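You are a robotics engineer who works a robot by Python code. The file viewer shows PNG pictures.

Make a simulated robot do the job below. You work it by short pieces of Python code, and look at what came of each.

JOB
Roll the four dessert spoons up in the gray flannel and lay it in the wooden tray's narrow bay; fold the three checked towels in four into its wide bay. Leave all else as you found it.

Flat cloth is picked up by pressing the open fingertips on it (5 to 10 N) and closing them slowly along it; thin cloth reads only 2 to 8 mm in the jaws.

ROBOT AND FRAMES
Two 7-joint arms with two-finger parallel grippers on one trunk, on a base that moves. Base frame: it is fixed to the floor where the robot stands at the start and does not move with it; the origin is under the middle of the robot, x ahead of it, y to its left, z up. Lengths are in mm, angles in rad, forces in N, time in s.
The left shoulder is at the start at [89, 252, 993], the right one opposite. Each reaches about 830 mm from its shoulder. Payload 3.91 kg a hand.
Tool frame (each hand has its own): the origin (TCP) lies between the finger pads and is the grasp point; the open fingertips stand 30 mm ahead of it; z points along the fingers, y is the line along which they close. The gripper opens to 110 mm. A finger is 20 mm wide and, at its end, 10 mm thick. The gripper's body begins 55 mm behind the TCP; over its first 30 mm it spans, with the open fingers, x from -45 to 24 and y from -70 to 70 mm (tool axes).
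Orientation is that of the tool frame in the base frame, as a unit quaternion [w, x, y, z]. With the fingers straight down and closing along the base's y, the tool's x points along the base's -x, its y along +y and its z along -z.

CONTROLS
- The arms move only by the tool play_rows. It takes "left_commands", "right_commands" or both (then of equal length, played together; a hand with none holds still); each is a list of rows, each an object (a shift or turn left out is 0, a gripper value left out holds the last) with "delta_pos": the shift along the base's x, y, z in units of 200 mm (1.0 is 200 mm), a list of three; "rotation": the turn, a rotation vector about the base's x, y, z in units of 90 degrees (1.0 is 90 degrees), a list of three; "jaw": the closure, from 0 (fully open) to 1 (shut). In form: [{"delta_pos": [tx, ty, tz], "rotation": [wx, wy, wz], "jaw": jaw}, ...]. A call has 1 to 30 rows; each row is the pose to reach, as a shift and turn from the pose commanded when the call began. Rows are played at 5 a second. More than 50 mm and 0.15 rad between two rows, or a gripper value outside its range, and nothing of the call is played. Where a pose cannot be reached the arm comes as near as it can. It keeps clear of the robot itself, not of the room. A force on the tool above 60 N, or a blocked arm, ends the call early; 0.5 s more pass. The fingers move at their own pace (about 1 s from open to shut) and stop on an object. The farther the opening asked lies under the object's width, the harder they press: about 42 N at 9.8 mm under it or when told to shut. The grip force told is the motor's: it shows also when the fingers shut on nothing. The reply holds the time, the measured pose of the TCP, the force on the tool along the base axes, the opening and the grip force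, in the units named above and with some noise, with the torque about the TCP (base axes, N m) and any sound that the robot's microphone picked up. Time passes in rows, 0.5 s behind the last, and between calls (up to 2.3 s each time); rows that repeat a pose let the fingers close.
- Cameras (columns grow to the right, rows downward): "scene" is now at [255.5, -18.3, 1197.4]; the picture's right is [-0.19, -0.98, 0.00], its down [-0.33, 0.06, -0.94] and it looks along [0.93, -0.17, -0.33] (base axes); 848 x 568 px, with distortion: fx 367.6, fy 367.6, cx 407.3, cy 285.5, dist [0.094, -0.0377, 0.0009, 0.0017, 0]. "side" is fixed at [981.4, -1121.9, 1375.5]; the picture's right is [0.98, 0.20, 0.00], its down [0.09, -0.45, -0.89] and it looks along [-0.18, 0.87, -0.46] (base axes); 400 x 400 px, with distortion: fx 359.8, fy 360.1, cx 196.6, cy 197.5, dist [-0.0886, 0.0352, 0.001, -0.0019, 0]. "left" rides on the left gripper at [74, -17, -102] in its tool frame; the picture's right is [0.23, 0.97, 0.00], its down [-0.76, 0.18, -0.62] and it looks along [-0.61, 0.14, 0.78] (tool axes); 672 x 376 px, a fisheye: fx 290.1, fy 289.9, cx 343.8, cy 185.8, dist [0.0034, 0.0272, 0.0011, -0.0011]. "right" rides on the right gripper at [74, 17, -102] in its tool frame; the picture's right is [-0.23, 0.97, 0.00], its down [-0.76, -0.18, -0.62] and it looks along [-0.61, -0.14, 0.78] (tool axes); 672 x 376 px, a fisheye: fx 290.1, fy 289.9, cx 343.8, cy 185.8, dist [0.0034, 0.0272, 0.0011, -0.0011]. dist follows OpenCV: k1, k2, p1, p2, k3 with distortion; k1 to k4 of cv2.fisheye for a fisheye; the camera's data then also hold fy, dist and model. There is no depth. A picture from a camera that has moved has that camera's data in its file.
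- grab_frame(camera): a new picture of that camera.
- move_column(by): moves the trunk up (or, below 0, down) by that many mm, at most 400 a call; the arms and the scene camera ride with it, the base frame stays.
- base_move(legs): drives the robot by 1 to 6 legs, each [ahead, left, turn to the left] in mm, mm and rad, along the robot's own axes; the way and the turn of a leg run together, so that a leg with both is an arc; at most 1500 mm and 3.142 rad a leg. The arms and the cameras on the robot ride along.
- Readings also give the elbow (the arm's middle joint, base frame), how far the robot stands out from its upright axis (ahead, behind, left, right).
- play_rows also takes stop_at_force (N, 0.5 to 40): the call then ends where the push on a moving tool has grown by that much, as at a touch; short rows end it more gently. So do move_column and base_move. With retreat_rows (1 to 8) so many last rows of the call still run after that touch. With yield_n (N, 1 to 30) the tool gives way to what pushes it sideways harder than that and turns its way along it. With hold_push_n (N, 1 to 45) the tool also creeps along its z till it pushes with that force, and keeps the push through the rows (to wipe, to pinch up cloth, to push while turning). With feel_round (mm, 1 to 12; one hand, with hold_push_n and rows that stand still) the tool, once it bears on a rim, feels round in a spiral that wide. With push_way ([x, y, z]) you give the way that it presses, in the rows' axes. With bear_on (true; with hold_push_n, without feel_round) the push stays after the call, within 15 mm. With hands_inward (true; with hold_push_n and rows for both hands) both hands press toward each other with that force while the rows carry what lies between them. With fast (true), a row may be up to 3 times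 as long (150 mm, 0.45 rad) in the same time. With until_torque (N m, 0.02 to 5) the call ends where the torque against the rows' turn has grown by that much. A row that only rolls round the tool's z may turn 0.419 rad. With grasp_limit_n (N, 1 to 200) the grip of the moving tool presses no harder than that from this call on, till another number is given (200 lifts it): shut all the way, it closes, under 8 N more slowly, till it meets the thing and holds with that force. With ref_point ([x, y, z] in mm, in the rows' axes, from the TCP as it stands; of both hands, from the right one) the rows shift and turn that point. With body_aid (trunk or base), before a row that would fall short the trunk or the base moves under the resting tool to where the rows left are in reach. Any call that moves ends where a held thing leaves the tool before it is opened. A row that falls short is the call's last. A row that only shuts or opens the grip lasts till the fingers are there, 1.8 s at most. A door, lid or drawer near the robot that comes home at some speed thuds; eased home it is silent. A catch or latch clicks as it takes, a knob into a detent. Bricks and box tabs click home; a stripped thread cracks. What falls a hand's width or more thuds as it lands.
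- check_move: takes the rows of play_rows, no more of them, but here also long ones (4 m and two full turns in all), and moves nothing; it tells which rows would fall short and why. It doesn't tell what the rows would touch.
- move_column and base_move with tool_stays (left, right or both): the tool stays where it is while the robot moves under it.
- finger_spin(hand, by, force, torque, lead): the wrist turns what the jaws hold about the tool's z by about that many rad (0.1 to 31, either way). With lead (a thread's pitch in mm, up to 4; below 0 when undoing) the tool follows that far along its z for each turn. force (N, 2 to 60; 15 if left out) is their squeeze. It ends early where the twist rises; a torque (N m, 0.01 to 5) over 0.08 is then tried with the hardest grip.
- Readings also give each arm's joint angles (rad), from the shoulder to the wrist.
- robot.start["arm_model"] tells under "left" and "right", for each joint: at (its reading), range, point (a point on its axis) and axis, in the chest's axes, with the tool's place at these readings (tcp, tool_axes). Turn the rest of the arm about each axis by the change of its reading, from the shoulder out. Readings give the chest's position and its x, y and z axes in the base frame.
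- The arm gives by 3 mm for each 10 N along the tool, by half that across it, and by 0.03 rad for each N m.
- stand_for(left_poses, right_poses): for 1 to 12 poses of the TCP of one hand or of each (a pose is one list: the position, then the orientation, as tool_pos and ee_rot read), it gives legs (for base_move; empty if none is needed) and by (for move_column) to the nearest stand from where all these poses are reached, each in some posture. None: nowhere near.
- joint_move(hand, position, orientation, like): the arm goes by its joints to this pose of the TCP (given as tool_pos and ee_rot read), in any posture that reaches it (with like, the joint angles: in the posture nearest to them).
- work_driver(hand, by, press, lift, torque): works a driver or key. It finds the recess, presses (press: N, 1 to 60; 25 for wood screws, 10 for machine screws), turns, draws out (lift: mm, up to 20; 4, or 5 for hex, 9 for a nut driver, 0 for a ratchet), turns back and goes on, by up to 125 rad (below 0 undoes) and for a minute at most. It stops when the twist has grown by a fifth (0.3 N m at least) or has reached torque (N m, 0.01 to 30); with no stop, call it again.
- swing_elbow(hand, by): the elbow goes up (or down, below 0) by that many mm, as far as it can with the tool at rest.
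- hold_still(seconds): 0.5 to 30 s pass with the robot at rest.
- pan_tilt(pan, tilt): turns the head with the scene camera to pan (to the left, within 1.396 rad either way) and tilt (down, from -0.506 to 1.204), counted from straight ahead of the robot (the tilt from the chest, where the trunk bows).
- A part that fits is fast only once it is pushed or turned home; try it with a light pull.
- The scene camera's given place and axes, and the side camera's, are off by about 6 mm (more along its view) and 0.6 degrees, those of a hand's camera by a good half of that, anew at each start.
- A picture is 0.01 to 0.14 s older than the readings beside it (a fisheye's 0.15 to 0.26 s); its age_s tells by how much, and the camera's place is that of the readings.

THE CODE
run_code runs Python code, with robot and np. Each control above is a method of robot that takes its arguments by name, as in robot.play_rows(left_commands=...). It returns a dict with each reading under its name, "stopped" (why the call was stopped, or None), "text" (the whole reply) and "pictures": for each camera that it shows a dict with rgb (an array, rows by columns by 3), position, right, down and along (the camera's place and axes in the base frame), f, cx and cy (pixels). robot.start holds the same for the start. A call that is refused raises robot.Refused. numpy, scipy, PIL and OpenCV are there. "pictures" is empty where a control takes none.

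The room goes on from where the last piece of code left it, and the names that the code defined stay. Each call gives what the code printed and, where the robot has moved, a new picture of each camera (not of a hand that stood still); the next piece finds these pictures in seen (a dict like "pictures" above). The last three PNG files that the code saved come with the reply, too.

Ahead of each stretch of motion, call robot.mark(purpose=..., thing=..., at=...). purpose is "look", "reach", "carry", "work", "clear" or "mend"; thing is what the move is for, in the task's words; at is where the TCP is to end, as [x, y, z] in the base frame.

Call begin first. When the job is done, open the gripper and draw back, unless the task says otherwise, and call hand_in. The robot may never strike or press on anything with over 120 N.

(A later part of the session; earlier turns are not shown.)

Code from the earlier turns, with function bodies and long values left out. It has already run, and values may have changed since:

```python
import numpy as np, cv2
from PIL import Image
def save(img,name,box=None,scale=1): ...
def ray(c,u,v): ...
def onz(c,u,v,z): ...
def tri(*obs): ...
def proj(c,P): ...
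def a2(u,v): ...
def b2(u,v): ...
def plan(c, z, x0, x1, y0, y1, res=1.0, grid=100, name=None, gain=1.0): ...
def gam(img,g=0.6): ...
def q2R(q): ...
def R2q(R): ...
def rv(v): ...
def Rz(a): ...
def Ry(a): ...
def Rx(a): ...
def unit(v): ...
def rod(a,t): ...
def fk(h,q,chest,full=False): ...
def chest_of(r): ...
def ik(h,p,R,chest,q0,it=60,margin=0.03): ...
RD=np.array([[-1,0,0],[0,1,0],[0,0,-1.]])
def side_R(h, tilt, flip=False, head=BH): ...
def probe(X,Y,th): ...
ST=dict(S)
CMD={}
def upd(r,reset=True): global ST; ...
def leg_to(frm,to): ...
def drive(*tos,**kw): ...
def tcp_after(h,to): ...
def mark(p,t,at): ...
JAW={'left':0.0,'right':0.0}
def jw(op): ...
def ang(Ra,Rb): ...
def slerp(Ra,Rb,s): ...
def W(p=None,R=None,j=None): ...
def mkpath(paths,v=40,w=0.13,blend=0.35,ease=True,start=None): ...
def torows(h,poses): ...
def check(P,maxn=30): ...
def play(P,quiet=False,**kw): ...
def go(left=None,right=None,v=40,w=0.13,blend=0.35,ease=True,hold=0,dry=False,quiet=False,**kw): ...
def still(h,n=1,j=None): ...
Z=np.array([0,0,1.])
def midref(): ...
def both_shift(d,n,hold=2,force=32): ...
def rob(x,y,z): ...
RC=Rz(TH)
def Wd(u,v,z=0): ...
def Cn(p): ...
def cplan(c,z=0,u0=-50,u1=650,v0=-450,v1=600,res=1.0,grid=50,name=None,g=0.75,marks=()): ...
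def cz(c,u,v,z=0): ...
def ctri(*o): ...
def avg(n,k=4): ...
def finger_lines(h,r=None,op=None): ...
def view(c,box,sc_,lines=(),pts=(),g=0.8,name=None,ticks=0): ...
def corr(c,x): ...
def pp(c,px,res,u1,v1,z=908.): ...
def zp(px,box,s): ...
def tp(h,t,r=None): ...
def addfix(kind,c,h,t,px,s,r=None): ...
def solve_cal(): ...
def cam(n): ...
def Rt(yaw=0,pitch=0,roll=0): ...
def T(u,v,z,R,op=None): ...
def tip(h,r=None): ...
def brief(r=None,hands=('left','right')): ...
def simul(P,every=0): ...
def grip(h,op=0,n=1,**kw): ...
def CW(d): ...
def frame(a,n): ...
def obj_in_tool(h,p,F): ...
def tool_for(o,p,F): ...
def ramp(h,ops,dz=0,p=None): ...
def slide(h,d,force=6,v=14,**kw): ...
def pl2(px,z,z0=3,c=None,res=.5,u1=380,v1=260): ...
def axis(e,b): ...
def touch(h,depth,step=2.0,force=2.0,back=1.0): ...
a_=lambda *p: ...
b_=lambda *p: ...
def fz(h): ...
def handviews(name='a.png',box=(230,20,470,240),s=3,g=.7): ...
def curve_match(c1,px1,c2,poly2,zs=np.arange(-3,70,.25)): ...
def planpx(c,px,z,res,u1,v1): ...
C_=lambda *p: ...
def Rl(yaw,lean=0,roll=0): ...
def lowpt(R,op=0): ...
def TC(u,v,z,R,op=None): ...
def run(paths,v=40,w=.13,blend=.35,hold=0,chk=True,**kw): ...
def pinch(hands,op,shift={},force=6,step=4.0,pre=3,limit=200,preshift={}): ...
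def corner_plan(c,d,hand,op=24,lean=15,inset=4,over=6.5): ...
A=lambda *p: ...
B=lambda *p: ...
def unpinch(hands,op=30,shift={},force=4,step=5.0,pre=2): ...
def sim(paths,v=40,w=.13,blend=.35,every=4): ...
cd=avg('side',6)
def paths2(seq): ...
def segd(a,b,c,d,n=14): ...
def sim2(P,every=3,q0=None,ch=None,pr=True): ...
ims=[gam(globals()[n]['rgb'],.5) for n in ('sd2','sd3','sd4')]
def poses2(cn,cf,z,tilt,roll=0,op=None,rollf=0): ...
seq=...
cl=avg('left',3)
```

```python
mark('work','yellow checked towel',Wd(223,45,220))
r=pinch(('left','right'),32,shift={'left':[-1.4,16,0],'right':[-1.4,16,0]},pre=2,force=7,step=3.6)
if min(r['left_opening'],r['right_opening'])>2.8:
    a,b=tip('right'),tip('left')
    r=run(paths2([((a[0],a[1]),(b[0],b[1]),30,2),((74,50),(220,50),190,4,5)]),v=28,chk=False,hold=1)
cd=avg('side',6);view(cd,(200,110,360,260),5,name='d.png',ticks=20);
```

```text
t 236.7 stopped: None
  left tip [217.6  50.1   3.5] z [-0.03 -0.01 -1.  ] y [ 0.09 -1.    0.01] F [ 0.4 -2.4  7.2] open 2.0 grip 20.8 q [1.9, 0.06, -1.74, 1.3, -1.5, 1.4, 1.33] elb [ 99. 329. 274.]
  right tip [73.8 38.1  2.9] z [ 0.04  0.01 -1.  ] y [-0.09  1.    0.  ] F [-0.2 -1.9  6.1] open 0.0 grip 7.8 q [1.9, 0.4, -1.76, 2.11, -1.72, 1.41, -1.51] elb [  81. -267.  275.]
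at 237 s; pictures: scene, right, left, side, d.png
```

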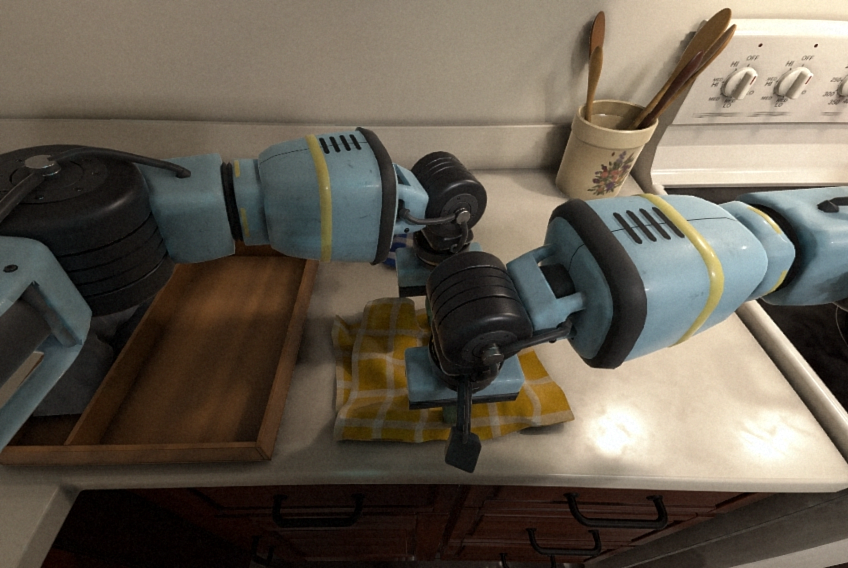

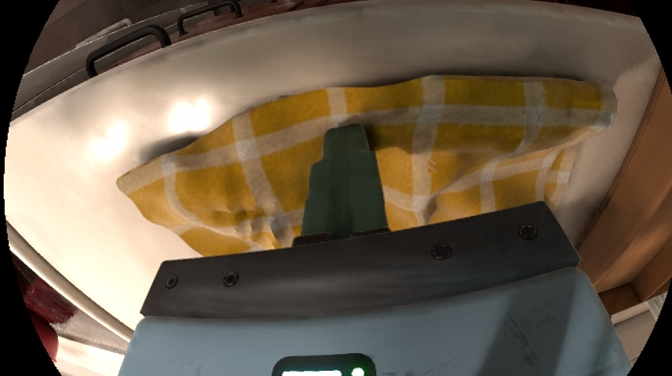

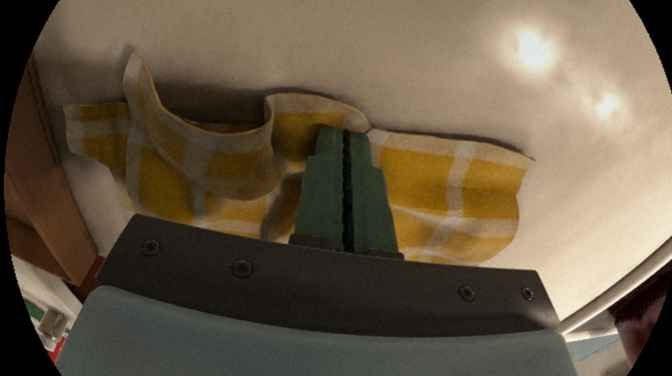

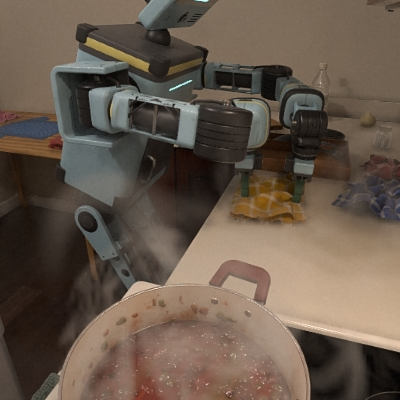

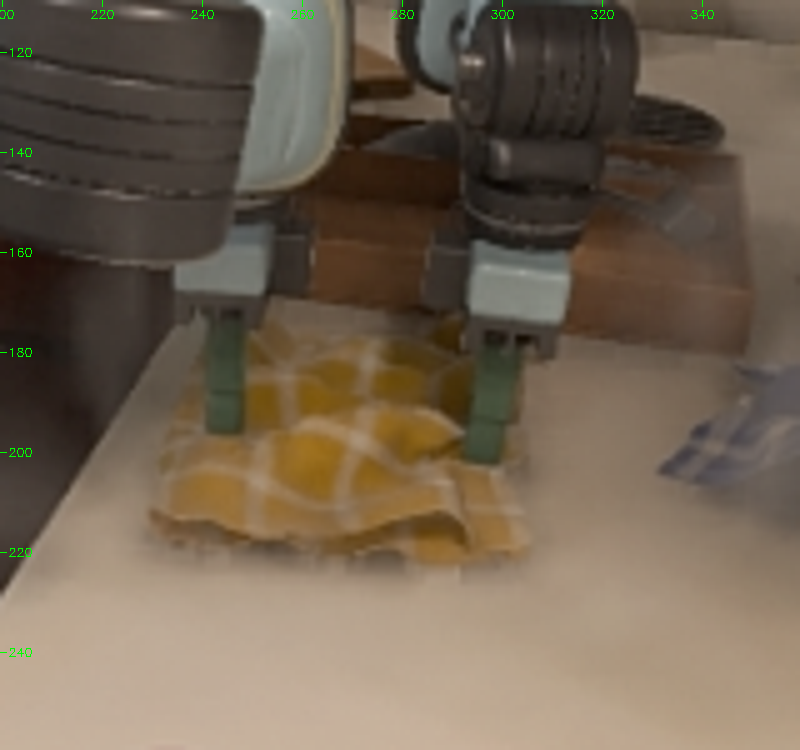

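```python
cl2=avg('left',6);cs=avg('scene',4)
a=view(cl,(50,20,560,260),2.2,g=.6);b=view(cl2,(50,20,560,260),2.2,g=.6)
Image.fromarray(np.vstack([a,b])).save('l.png')
view(cs,(315,280,600,460),4,name='s.png');
view(cl2,(250,70,420,200),6,g=.5,name='r.png');
```

```text
at 237 s; pictures: l.png, s.png, r.png
```

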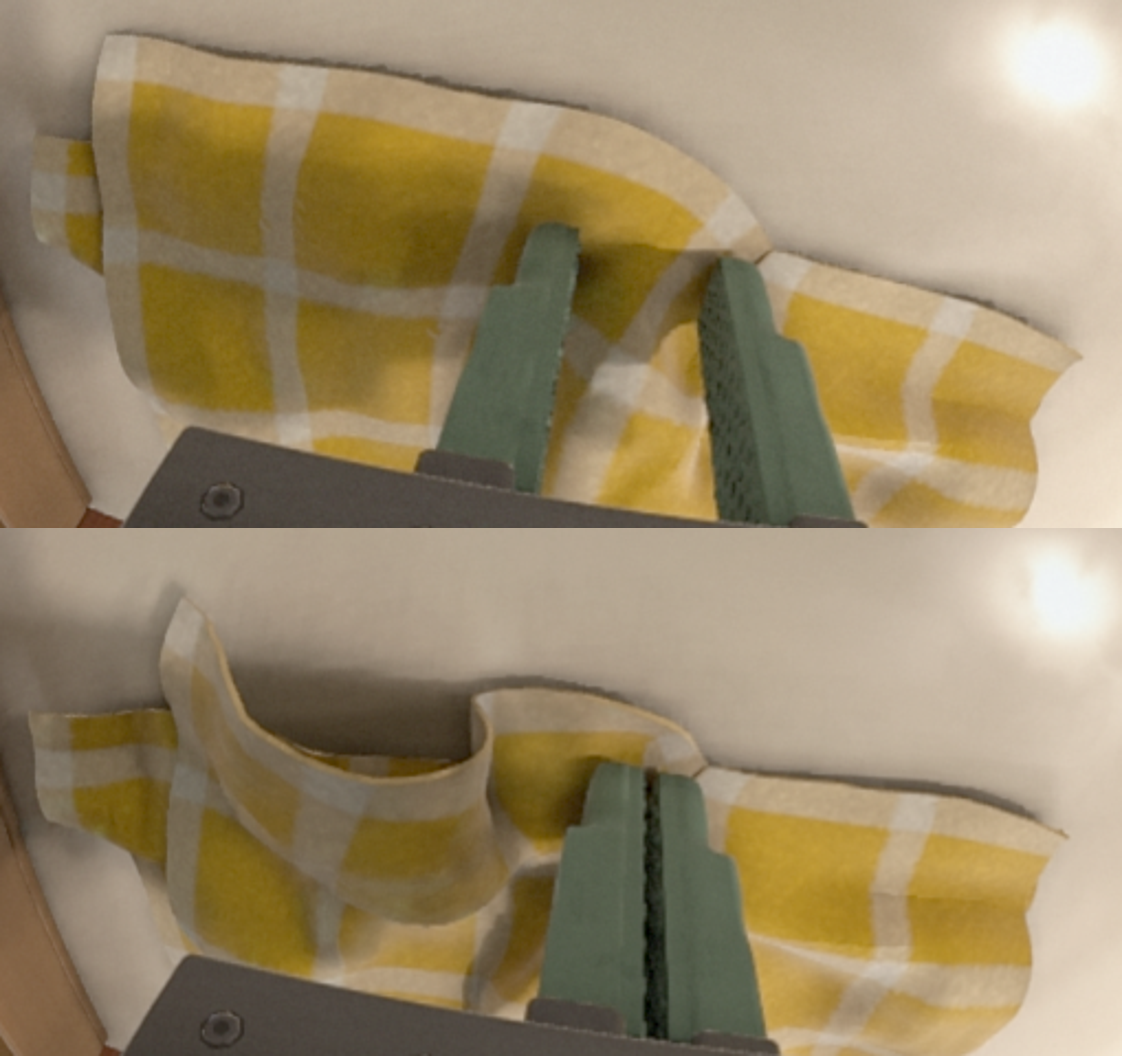

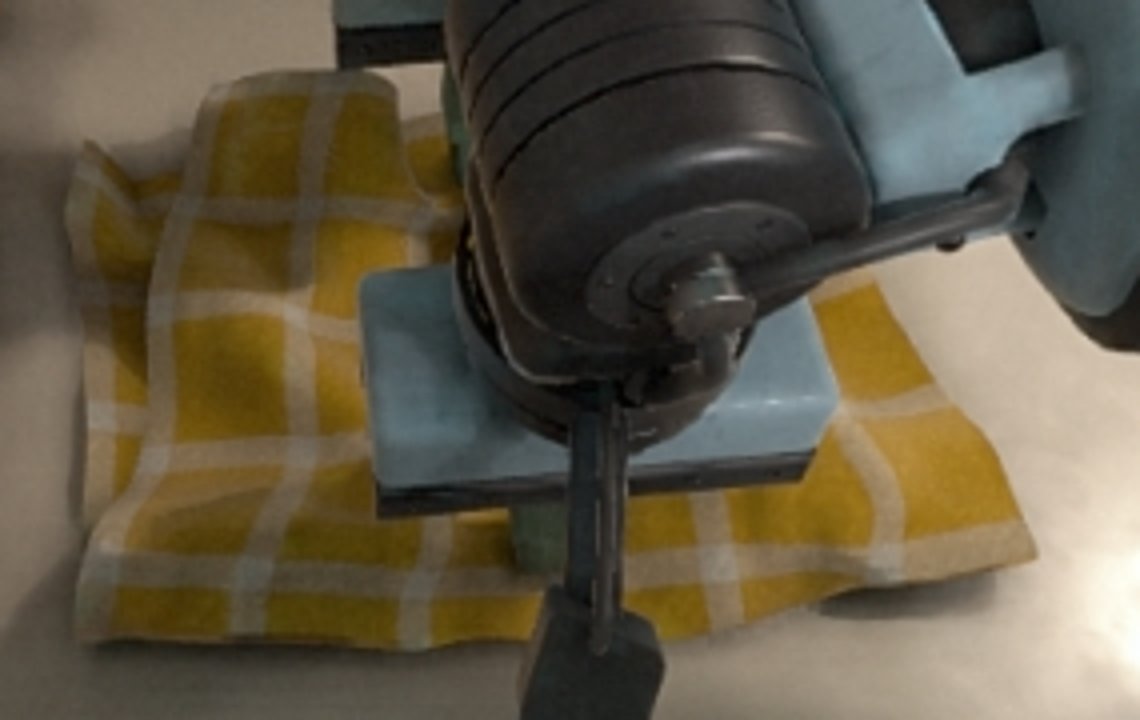

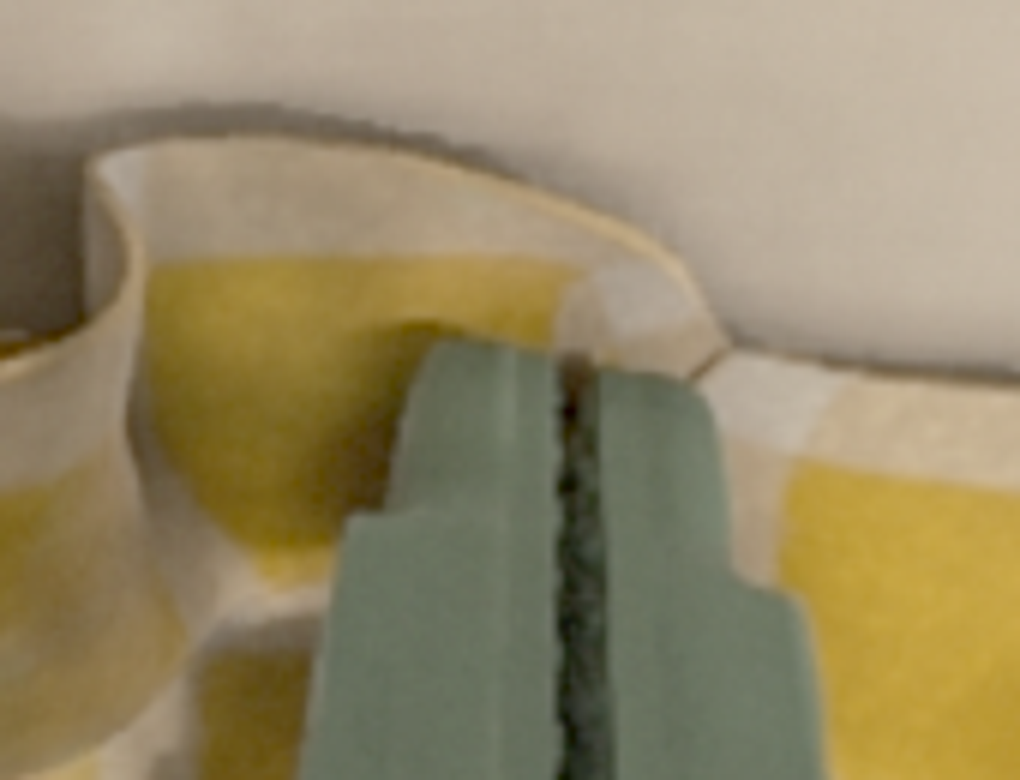

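```python
def press(hands,force=7,n=4,**kw):
    return play({h:still(h,n) for h in hands},hold_push_n=force,push_way=[0,0,-1],**kw)
def close(hands,op,shift={},force=7,step=5.0,last=7.5):
    ops=list(np.arange(op-step,last-0.01,-step))+[0];n=len(ops);P={}
    for h in hands:
        p,R=CMD[h];d=CW(shift.get(h,[0,0,0]))
        P[h]=[(p,R,JAW[h])]+[(p+d*(i+1)/n,R,jw(o)) for i,o in enumerate(ops)]
        P[h]+=[P[h][-1]]
    r=play(P,hold_push_n=force,grasp_limit_n=200,push_way=[0,0,-1])
    for h in hands: CMD[h]=(CMD[h][0]-Z*0.28*max(0,fz(h)),CMD[h][1])
    return r
mark('mend','yellow checked towel, cross middle line',Wd(211,62,33))
upd(ST)
r=run(paths2([((74,38),(217,51),10,2,0,14),((76,38),(214,58),30,2,0,42),((78,38),(211,62),28,2,0,50),((78,38),(211,62),3,2,0,50)]),v=12,w=.1,chk=False,quiet=True)
r=press(('left','right'),8,3)
```

```text
t 239.1 stopped: None
  left tip [211.6  63.7   3.6] z [-0.03 -0.01 -1.  ] y [ 0.18 -0.98  0.  ] F [1.2 0.9 8.3] open 49.9 grip 0.0 q [1.91, 0.11, -1.75, 1.37, -1.51, 1.4, 1.44] elb [ 99. 345. 276.]
  right tip [78.4 39.   2.6] z [ 0.03  0.01 -1.  ] y [-0.18  0.98  0.  ] F [ 0.2 -2.   7.8] open 49.9 grip 0.1 q [1.9, 0.4, -1.76, 2.09, -1.71, 1.41, -1.61] elb [  81. -267.  275.]
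at 239 s; pictures: scene, right, left, side
```

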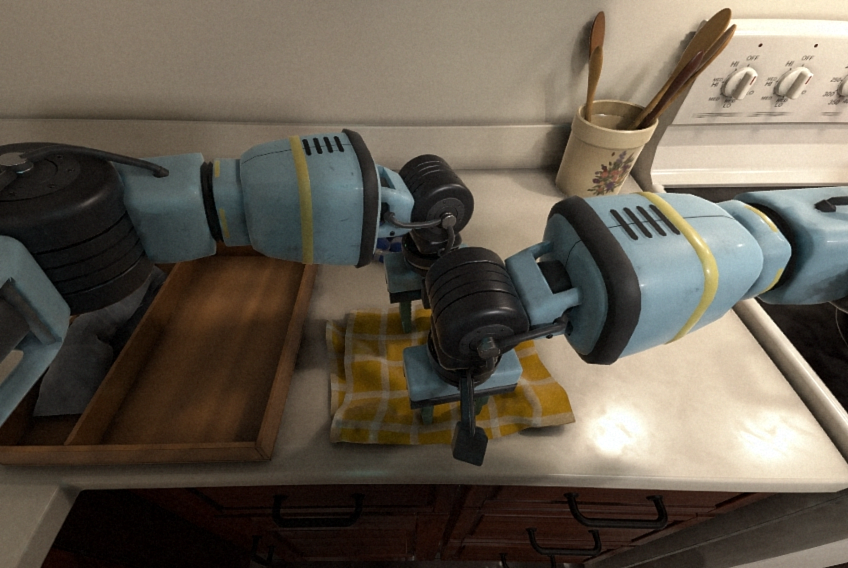

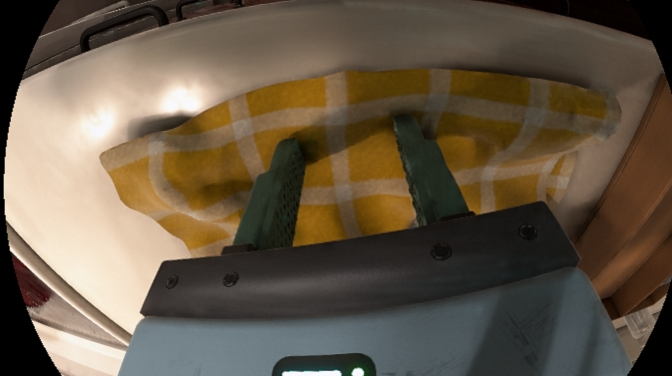

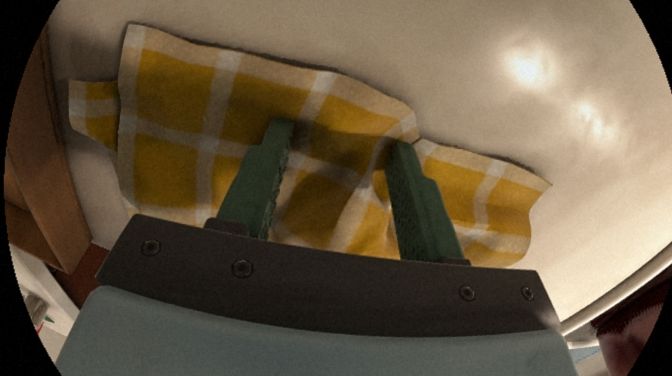

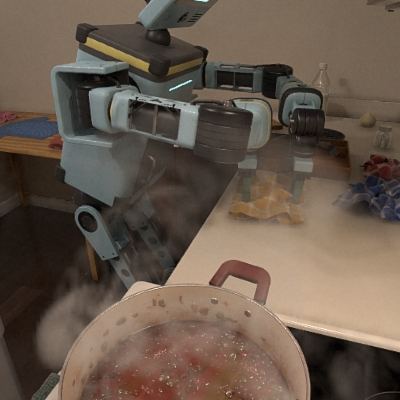

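```python
mark('work','yellow checked towel, smooth the pleat',Wd(212,57,33))
Rf=CMD['left'][1];Rf0=poses2((78,38),(211,56),0,2)[0][1]
go(left=[T(211,62,20,Rf,54),T(213,55,20,Rf0,66),T(213,55,3.5,Rf0,66)],v=14,quiet=True)
p,R=CMD['left']
rows=[(p,R,jw(66))]*2+[(p+CW([-0.2*i,1.3*i,0]),R,jw(66+6*i)) for i in range(1,7)]
rows+=[rows[-1]]
r=play({'left':rows},hold_push_n=4,push_way=[0,0,-1])
cl=avg('left',4);view(cl,(30,0,600,270),2,g=.6,name='l.png');
```

```text
t 242.1 stopped: None
  left tip [211.7  61.    4.2] z [-0.03  0.   -1.  ] y [ 0.13 -0.99 -0.  ] F [ 0.5 -1.3  3.9] open 102.1 grip 0.4 q [1.91, 0.09, -1.75, 1.36, -1.51, 1.4, 1.39] elb [ 99. 341. 276.]
at 242 s; pictures: scene, left, side, l.png
```

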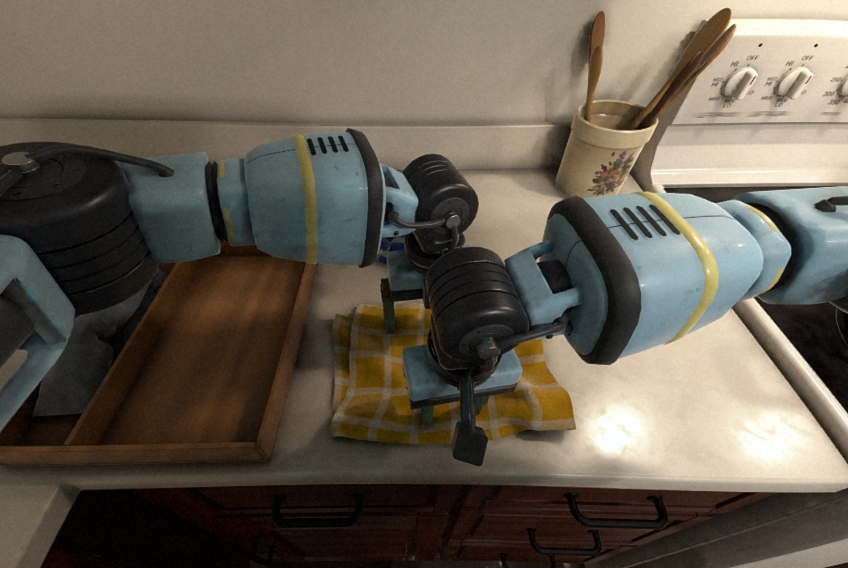

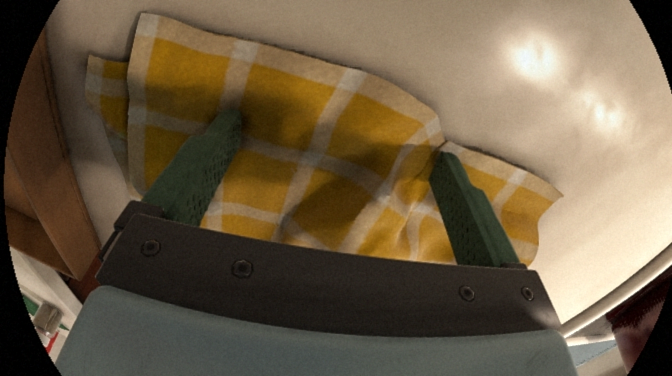

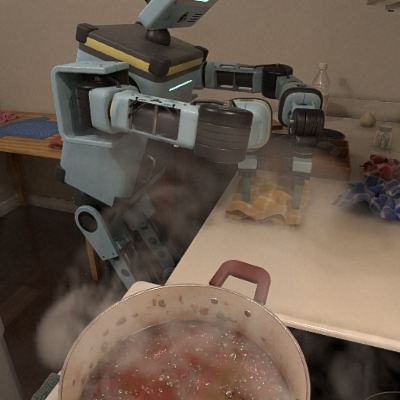

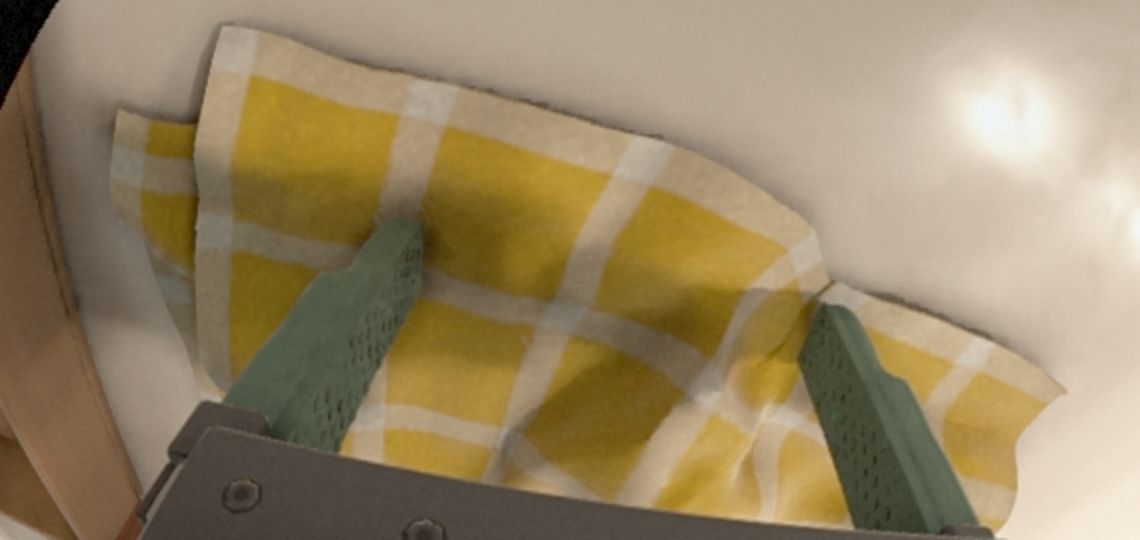

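```python
print([k for k in ST if 'torque' in k.lower()])
def load(h,r=None):
    r=r or ST;R=q2R(r[h+'_ee_rot']);k=[k for k in r if k.startswith(h) and 'torque' in k.lower()][0]
    F=R.T@np.array(r[h+'_contact_force']);M=R.T@np.array(r[k])*1000
    Mt=M-np.cross([0,0,30],F)
    return F.round(1),Mt.round(0),'centre of pressure x,y',(np.array([-Mt[1],Mt[0]])/F[2]).round(1)
print(load('left'),load('right'))
cs=avg('scene',4);cr=avg('right',4)
a=cplan(cl,4,150,290,-130,230,0.36,g=.6,grid=20);b=cplan(cr,4,20,160,-130,230,0.36,g=.8,grid=20)
Image.fromarray(np.vstack([a,b])).save('p.png')
```

```text
['left_wrist_torque', 'right_wrist_torque']
(array([ 0.2,  1.3, -3.9]), array([-110.,  -76.,   25.]), 'centre of pressure x,y', array([-19.4,  28.2])) (array([-0.1, -1.2, -7.2]), array([-206.,   13.,   16.]), 'centre of pressure x,y', array([ 1.8, 28.6]))
at 242 s; pictures: p.png
```

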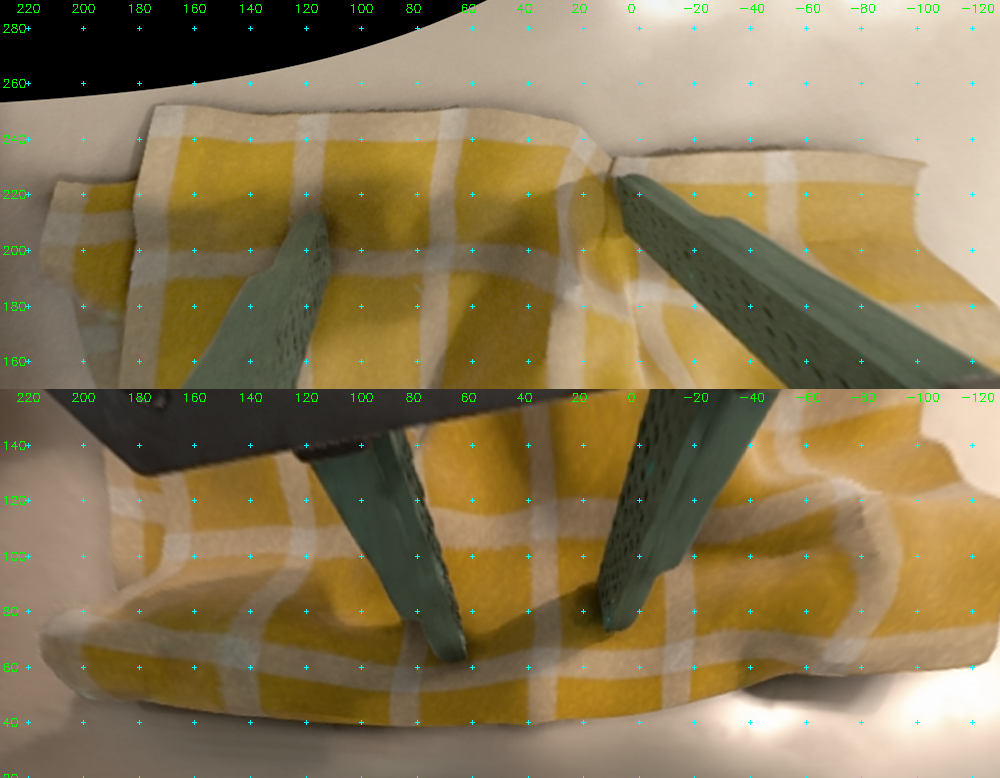

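```python
def cop(h,r=None,M0=None):
    r=r or ST;R=q2R(r[h+'_ee_rot'])
    F=R.T@np.array(r[h+'_contact_force']);M=R.T@np.array(r[h+'_wrist_torque'])*1000
    if M0 is not None: F=F-M0[0];M=M-M0[1]
    Mt=M-np.cross([0,0,30],F)
    return np.array([-Mt[1],Mt[0]])/min(F[2],-1),F,M
def rolled(h,th,ty=0):
    p,R=CMD[h];t=p+R[:,2]*30;R2=R@Rx(th)@Ry(ty);return t-R2[:,2]*30,R2
Rf0=poses2((78,38),(208,42),0,2)[0][1]
mark('work','yellow checked towel',Wd(208,42,33))
r=go(left=[T(212,61,22,CMD['left'][1],96),T(208,42,24,Rf0,44)],v=14,quiet=True,hold=2)
_,F0,M0=cop('left');Z0={'left':(F0,M0)};print('free air',F0.round(1),M0.round(0))
go(left=[T(208,42,3.5,Rf0,44)],v=14,quiet=True)
p,R=rolled('right',-0.012)
r=play({'left':still('left',4),'right':[(p,R,JAW['right'])]*4},hold_push_n=8,push_way=[0,0,-1])
for h in ('left','right'): print(h,[x.round(1) for x in cop(h)])
```

```text
free air [0.1 0.5 0.3] [70. -6. -3.]
t 246.3 stopped: None
  left tip [207.8  44.3   3.5] z [-0.04 -0.   -1.  ] y [ 0.03 -1.    0.  ] F [-0.2  1.6  8.2] open 43.9 grip 0.1 q [1.9, 0.05, -1.74, 1.32, -1.51, 1.41, 1.3] elb [ 99. 326. 274.]
  right tip [78.2 39.1  2.6] z [ 0.03  0.01 -1.  ] y [-0.18  0.98  0.01] F [ 0.7 -1.9  8.5] open 49.9 grip 0.0 q [1.9, 0.4, -1.76, 2.09, -1.72, 1.4, -1.61] elb [  81. -268.  274.]
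left [array([-0.6, 23.1]), array([-0.4, -1.6, -8.2]), array([-142. ,  -17.6,    5. ])]
right [array([1.3, 5.7]), array([-0.7, -2. , -8.5]), array([10.5, -9.4, -0.4])]
at 246 s; pictures: scene, left, side
```

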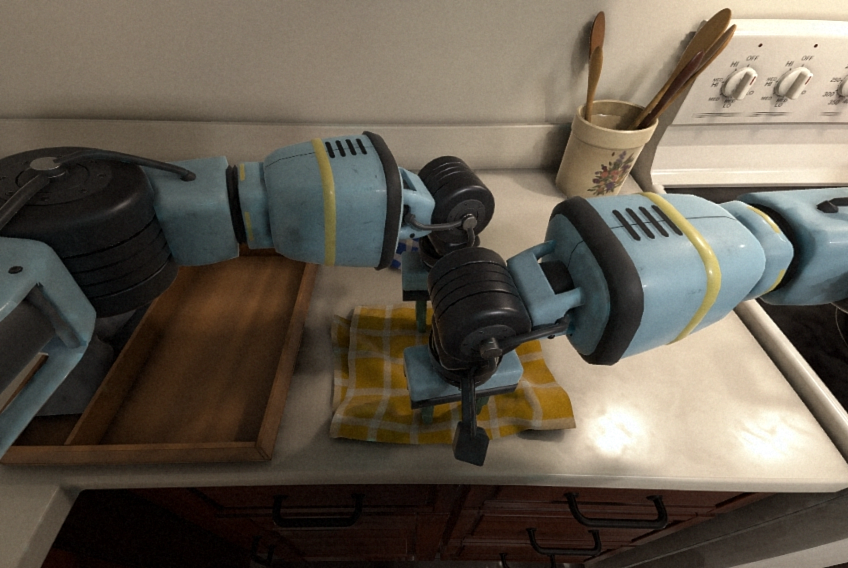

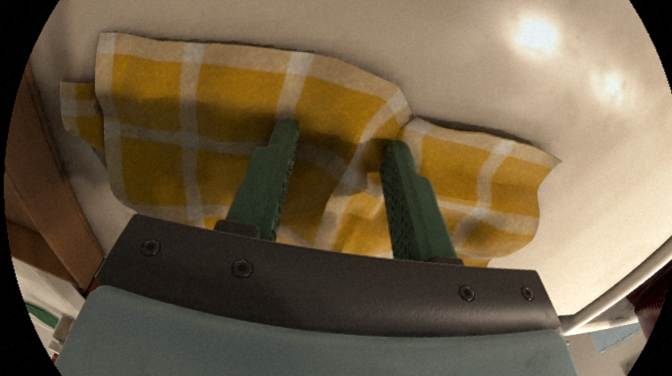

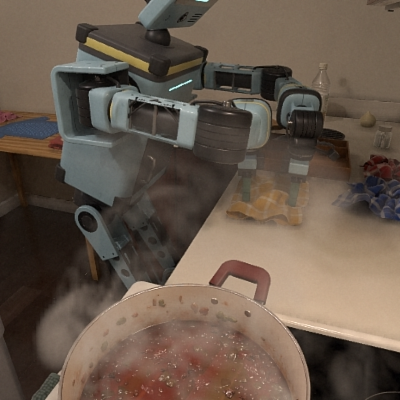

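```python
def level(hs,force=8,tol=10,first={},maxit=3):
    for it in range(maxit):
        P={};todo=False
        for h in hs:
            c,_,_=cop(h,M0=Z0.get(h));half=ST[h+'_opening']/2+5;y=c[1]
            th=0
            if abs(y)>tol*half/27:
                th=-np.sign(y)*(first.get(h,0.014) if abs(y)>0.75*half else 0.012*abs(y)/half+0.002);todo=True
                first={**first,h:0.012}
            print(h,'cop',c.round(1),'roll',round(th,3))
            p,R=rolled(h,th);P[h]=[(p,R,JAW[h])]*2
        if not todo: return True
        play(P,quiet=True,hold_push_n=force,push_way=[0,0,-1])
    for h in hs: print(h,'cop',cop(h,M0=Z0.get(h))[0].round(1))
    return all(abs(cop(h,M0=Z0.get(h))[0][1])<0.6*(ST[h+'_opening']/2+5) for h in hs)
ok=level(('left','right'),first={'left':0.026});brief()
def close2(ops,shift,force=8,n=9,last=7.5):
    P={}
    for h,op in ops.items():
        p,R=CMD[h];d=CW(shift.get(h,[0,0,0]));o=list(np.linspace(op,last,n)[1:])+[0]
        P[h]=[(p,R,JAW[h])]+[(p+d*(i+1)/n,R,jw(x)) for i,x in enumerate(o)];P[h]+=[P[h][-1]]
    r=play(P,hold_push_n=force,grasp_limit_n=200,push_way=[0,0,-1])
    for h in ops: CMD[h]=(CMD[h][0]-Z*0.28*max(0,fz(h)),CMD[h][1])
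    return r
if ok:
    r=close2({'left':44,'right':50},{'left':[0,12,0],'right':[0,12,0]},n=10)
    cl=avg('left',3);cr=avg('right',3)
```

```text
left cop [ 0.4 32.2] roll -0.026
right cop [1.3 5.7] roll 0
left cop [  2.5 -13.6] roll 0.008
right cop [-8.  15.7] roll -0.008
left cop [2.7 7.8] roll 0
right cop [  1.8 -10.6] roll 0
t 247.5 stopped: None
  left tip [207.7  44.1   3.3] z [-0.04 -0.02 -1.  ] y [ 0.04 -1.    0.02] F [-0.2  0.4  7.7] open 44.1 grip 0.0 q [1.9, 0.06, -1.73, 1.33, -1.51, 1.4, 1.3] elb [ 99. 328. 272.]
  right tip [78.3 39.1  2.7] z [ 0.03  0.02 -1.  ] y [-0.18  0.98  0.01] F [ 0.6 -1.5  8. ] open 50.0 grip 0.2 q [1.9, 0.41, -1.75, 2.09, -1.71, 1.4, -1.62] elb [  80. -269.  272.]
t 250.4 stopped: None
  left tip [207.2  55.    3.5] z [-0.04 -0.02 -1.  ] y [ 0.04 -1.    0.02] F [-0.8 -2.8  8. ] open 8.6 grip 5.6 q [1.9, 0.09, -1.73, 1.36, -1.51, 1.4, 1.3] elb [ 99. 341. 274.]
  right tip [79.2 50.2  2.8] z [ 0.03  0.02 -1.  ] y [-0.18  0.98  0.02] F [ 1.  -1.6  8.1] open 2.5 grip 41.8 q [1.89, 0.37, -1.75, 2.07, -1.71, 1.4, -1.61] elb [  84. -259.  272.]
at 250 s; pictures: scene, right, left, side
```

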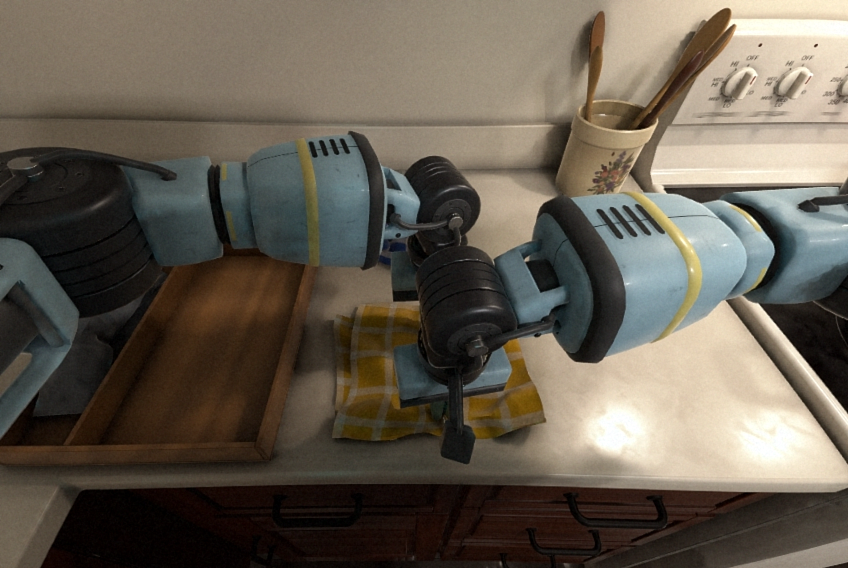

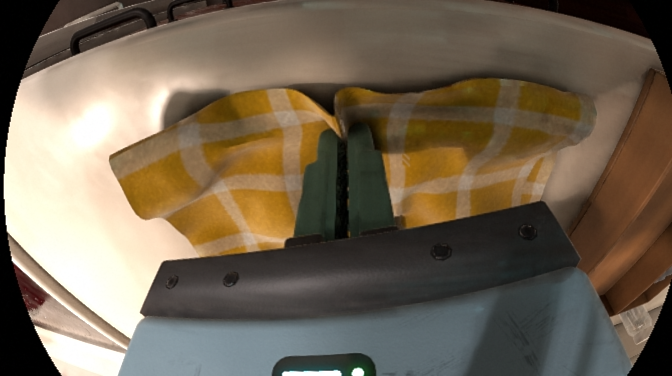

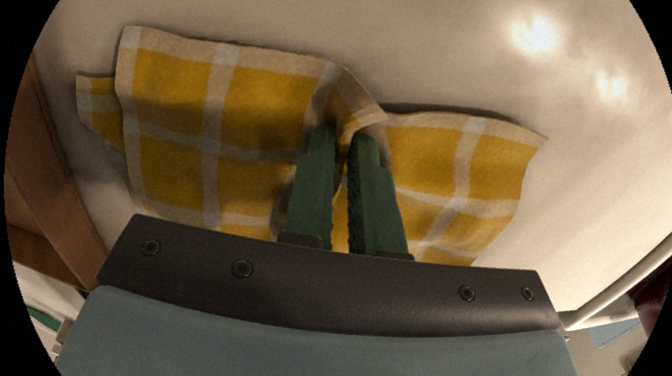

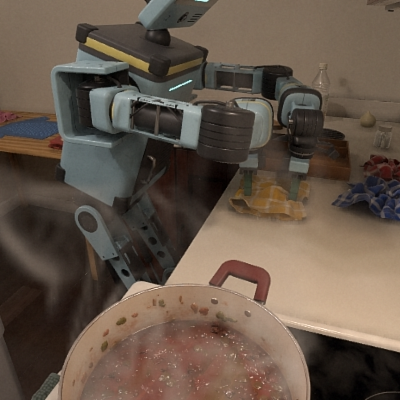

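```python
a,b=tip('right'),tip('left')
mark('carry','yellow checked towel',Wd(215,60,215))
r=run(paths2([((a[0],a[1]),(b[0],b[1]),4,2)]),chk=False,hold=1)
if r['left_opening']<7 and r['left_opening']>1:
    r=run(paths2([((a[0],a[1]),(b[0],b[1]),25,2),((80,75),(211,75),180,4,8)]),v=28,chk=False,hold=1)
cd=avg('side',6);view(cd,(200,110,360,260),5,name='d.png',ticks=20);
```

```text
t 251.2 stopped: None
  left tip [207.4  55.6   3.9] z [-0.04 -0.01 -1.  ] y [ 0.03 -1.    0.  ] F [-0.7 -2.   4. ] open 8.3 grip 4.2 q [1.9, 0.09, -1.74, 1.36, -1.51, 1.41, 1.3] elb [100. 338. 275.]
  right tip [78.7 50.3  3.8] z [ 0.04  0.   -1.  ] y [-0.04  1.    0.  ] F [ 1.5 -0.3  1.4] open 2.3 grip 41.4 q [1.89, 0.36, -1.74, 2.07, -1.72, 1.43, -1.46] elb [  85. -256.  271.]
at 251 s; pictures: scene, right, side, d.png
```

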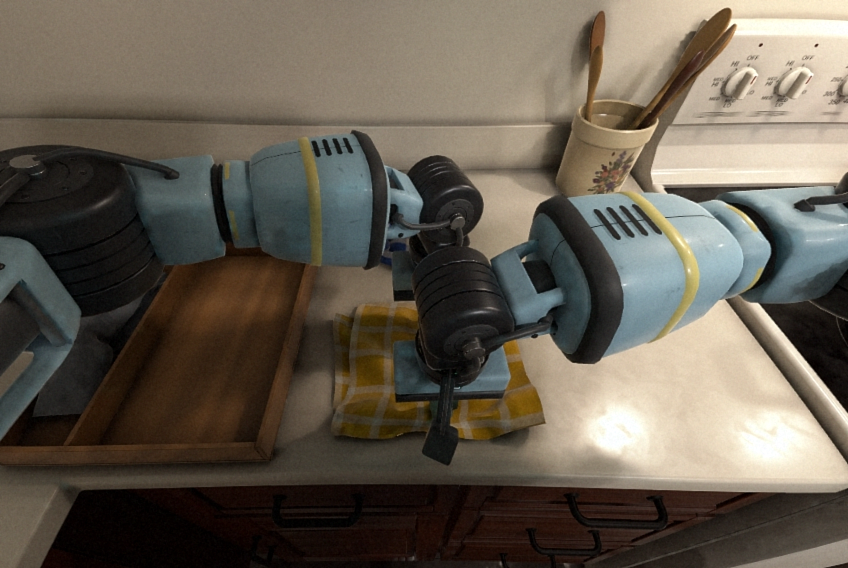

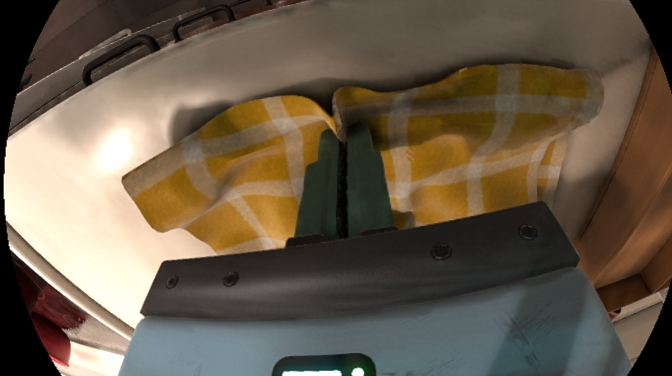

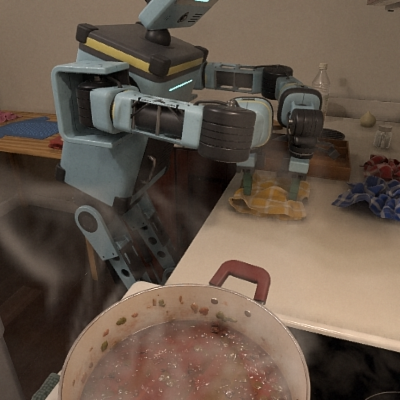

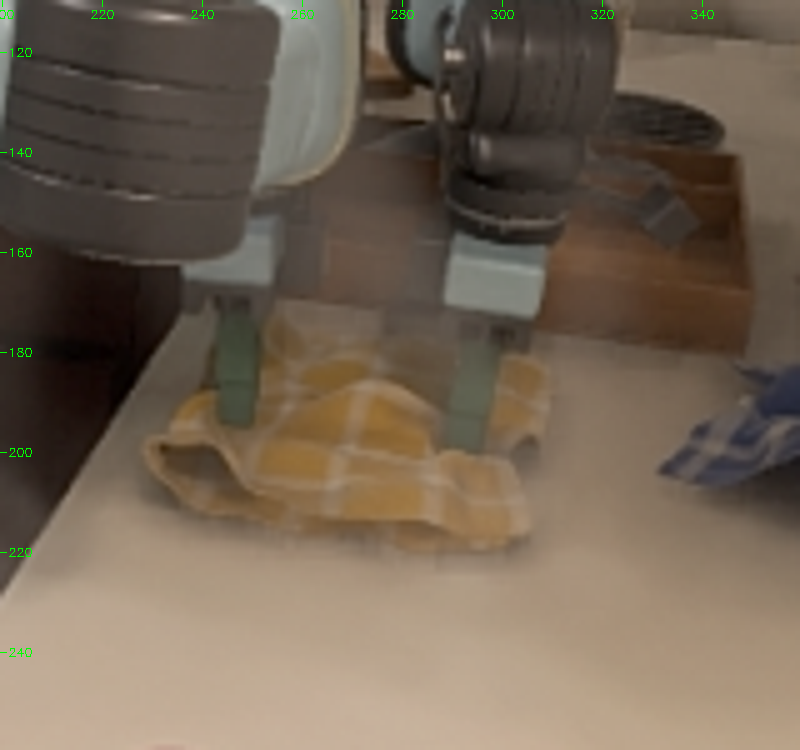

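```python
print(JAW); print(ST['text'] if 'text' in ST else '')
p,R=CMD['left']
r=play({'left':[(p,R,jw(4)),(p,R,1.0)]},grasp_limit_n=200)
```

```text
{'left': 1.0, 'right': 1.0}
time_s: 251.2
left_tool_pos: [1063.8, -198.0, 946.4]
left_ee_rot: [0.001, 0.999, -0.044, -0.02]
left_contact_force: [-0.9, -1.9, 4.0]
left_wrist_torque: [0.04, 0.07, 0.0]
left_opening: 8.3
left_finger_force: 4.2
left_joint angles: [1.902, 0.086, -1.737, 1.356, -1.511, 1.41, 1.302]
left_elbow: [989.9, 94.9, 1187.2]
right_tool_pos: [933.2, -187.7, 946.3]
right_ee_rot: [0.018, 0.041, 0.999, 0.001]
right_contact_force: [1.4, -0.5, 1.4]
right_wrist_torque: [0.07, -0.04, 0.03]
right_opening: 2.3
right_finger_force: 41.4
right_joint angles: [1.894, 0.363, -1.742, 2.07, -1.716, 1.426, -1.461]
right_elbow: [903.0, -492.2, 1183.9]
left joints allow a turn about the tool's z of: [4.189, -1.745]
right joints allow a turn about the tool's z of: [4.538, -1.571]
trunk travel left (down, up): [-454.0, 61.0]
robot x, y, heading: [581.8, -107.4, -0.129]
stands out: [590.0, 280.0, 320.0, 400.0]
chest position: [608.3, -109.7, 1204.1]
chest axes: [[0.9329, -0.1171, -0.3405], [0.1246, 0.9922, -0.0001], [0.3379, -0.0423, 0.9402]]
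head pan, tilt: [0.0, 0.85]
t 257.5 stopped: None
  left tip [206.4  54.8   5.3] z [-0.04 -0.01 -1.  ] y [ 0.03 -1.    0.  ] F [ 0.2 -0.8  2. ] open 4.7 grip 4.9 q [1.9, 0.09, -1.74, 1.36, -1.51, 1.41, 1.31] elb [100. 338. 276.]
at 258 s; pictures: scene, left, side
```

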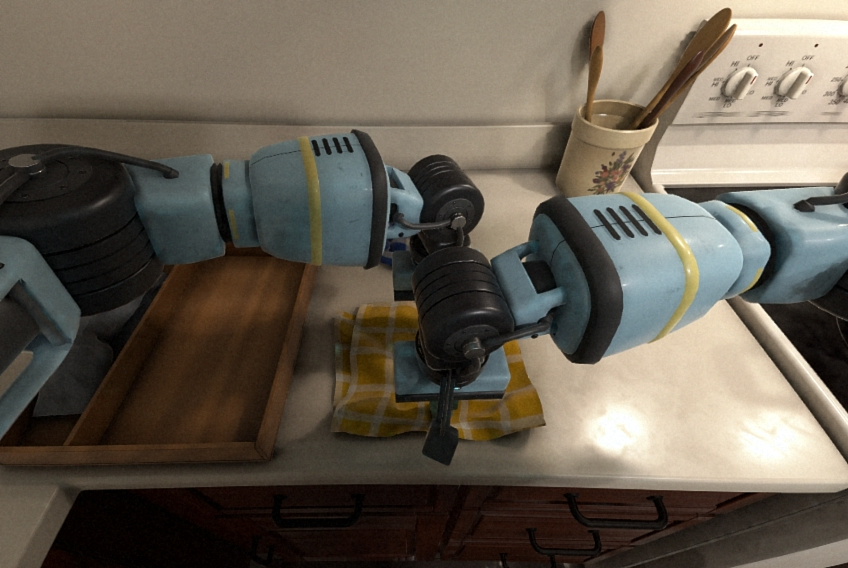

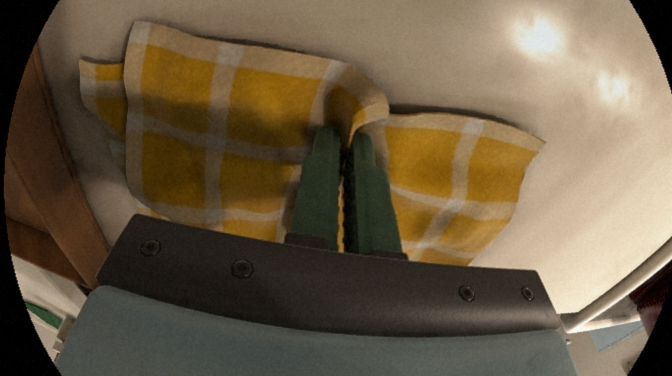

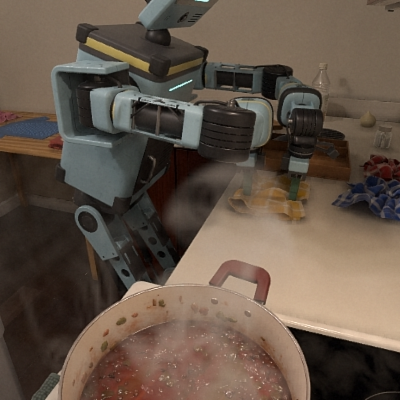

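```python
a,b=tip('right'),tip('left')
r=run(paths2([((a[0],a[1]),(b[0],b[1]),25,2),((80,75),(209,75),180,4,8)]),v=28,chk=False,hold=1)
cd=avg('side',6);view(cd,(200,110,360,260),5,name='d.png',ticks=20);
```

```text
t 259.6 stopped: None
  left tip [209.6  77.5 178. ] z [-0.08 -0.   -1.  ] y [ 0. -1.  0.] F [-1.3 -0.8 -0.4] open 2.5 grip 42.2 q [2.15, 0.13, -1.55, 1.32, -1.29, 1.7, 1.22] elb [ 91. 353. 361.]
  right tip [ 79.7  76.1 179.7] z [ 0.07  0.14 -0.99] y [-0.01  0.99  0.14] F [ 1.5 -0.6  0.7] open 2.3 grip 42.6 q [2.14, 0.38, -1.43, 2.05, -1.37, 1.54, -1.44] elb [  75. -261.  358.]
at 260 s; pictures: scene, right, left, side, d.png
```

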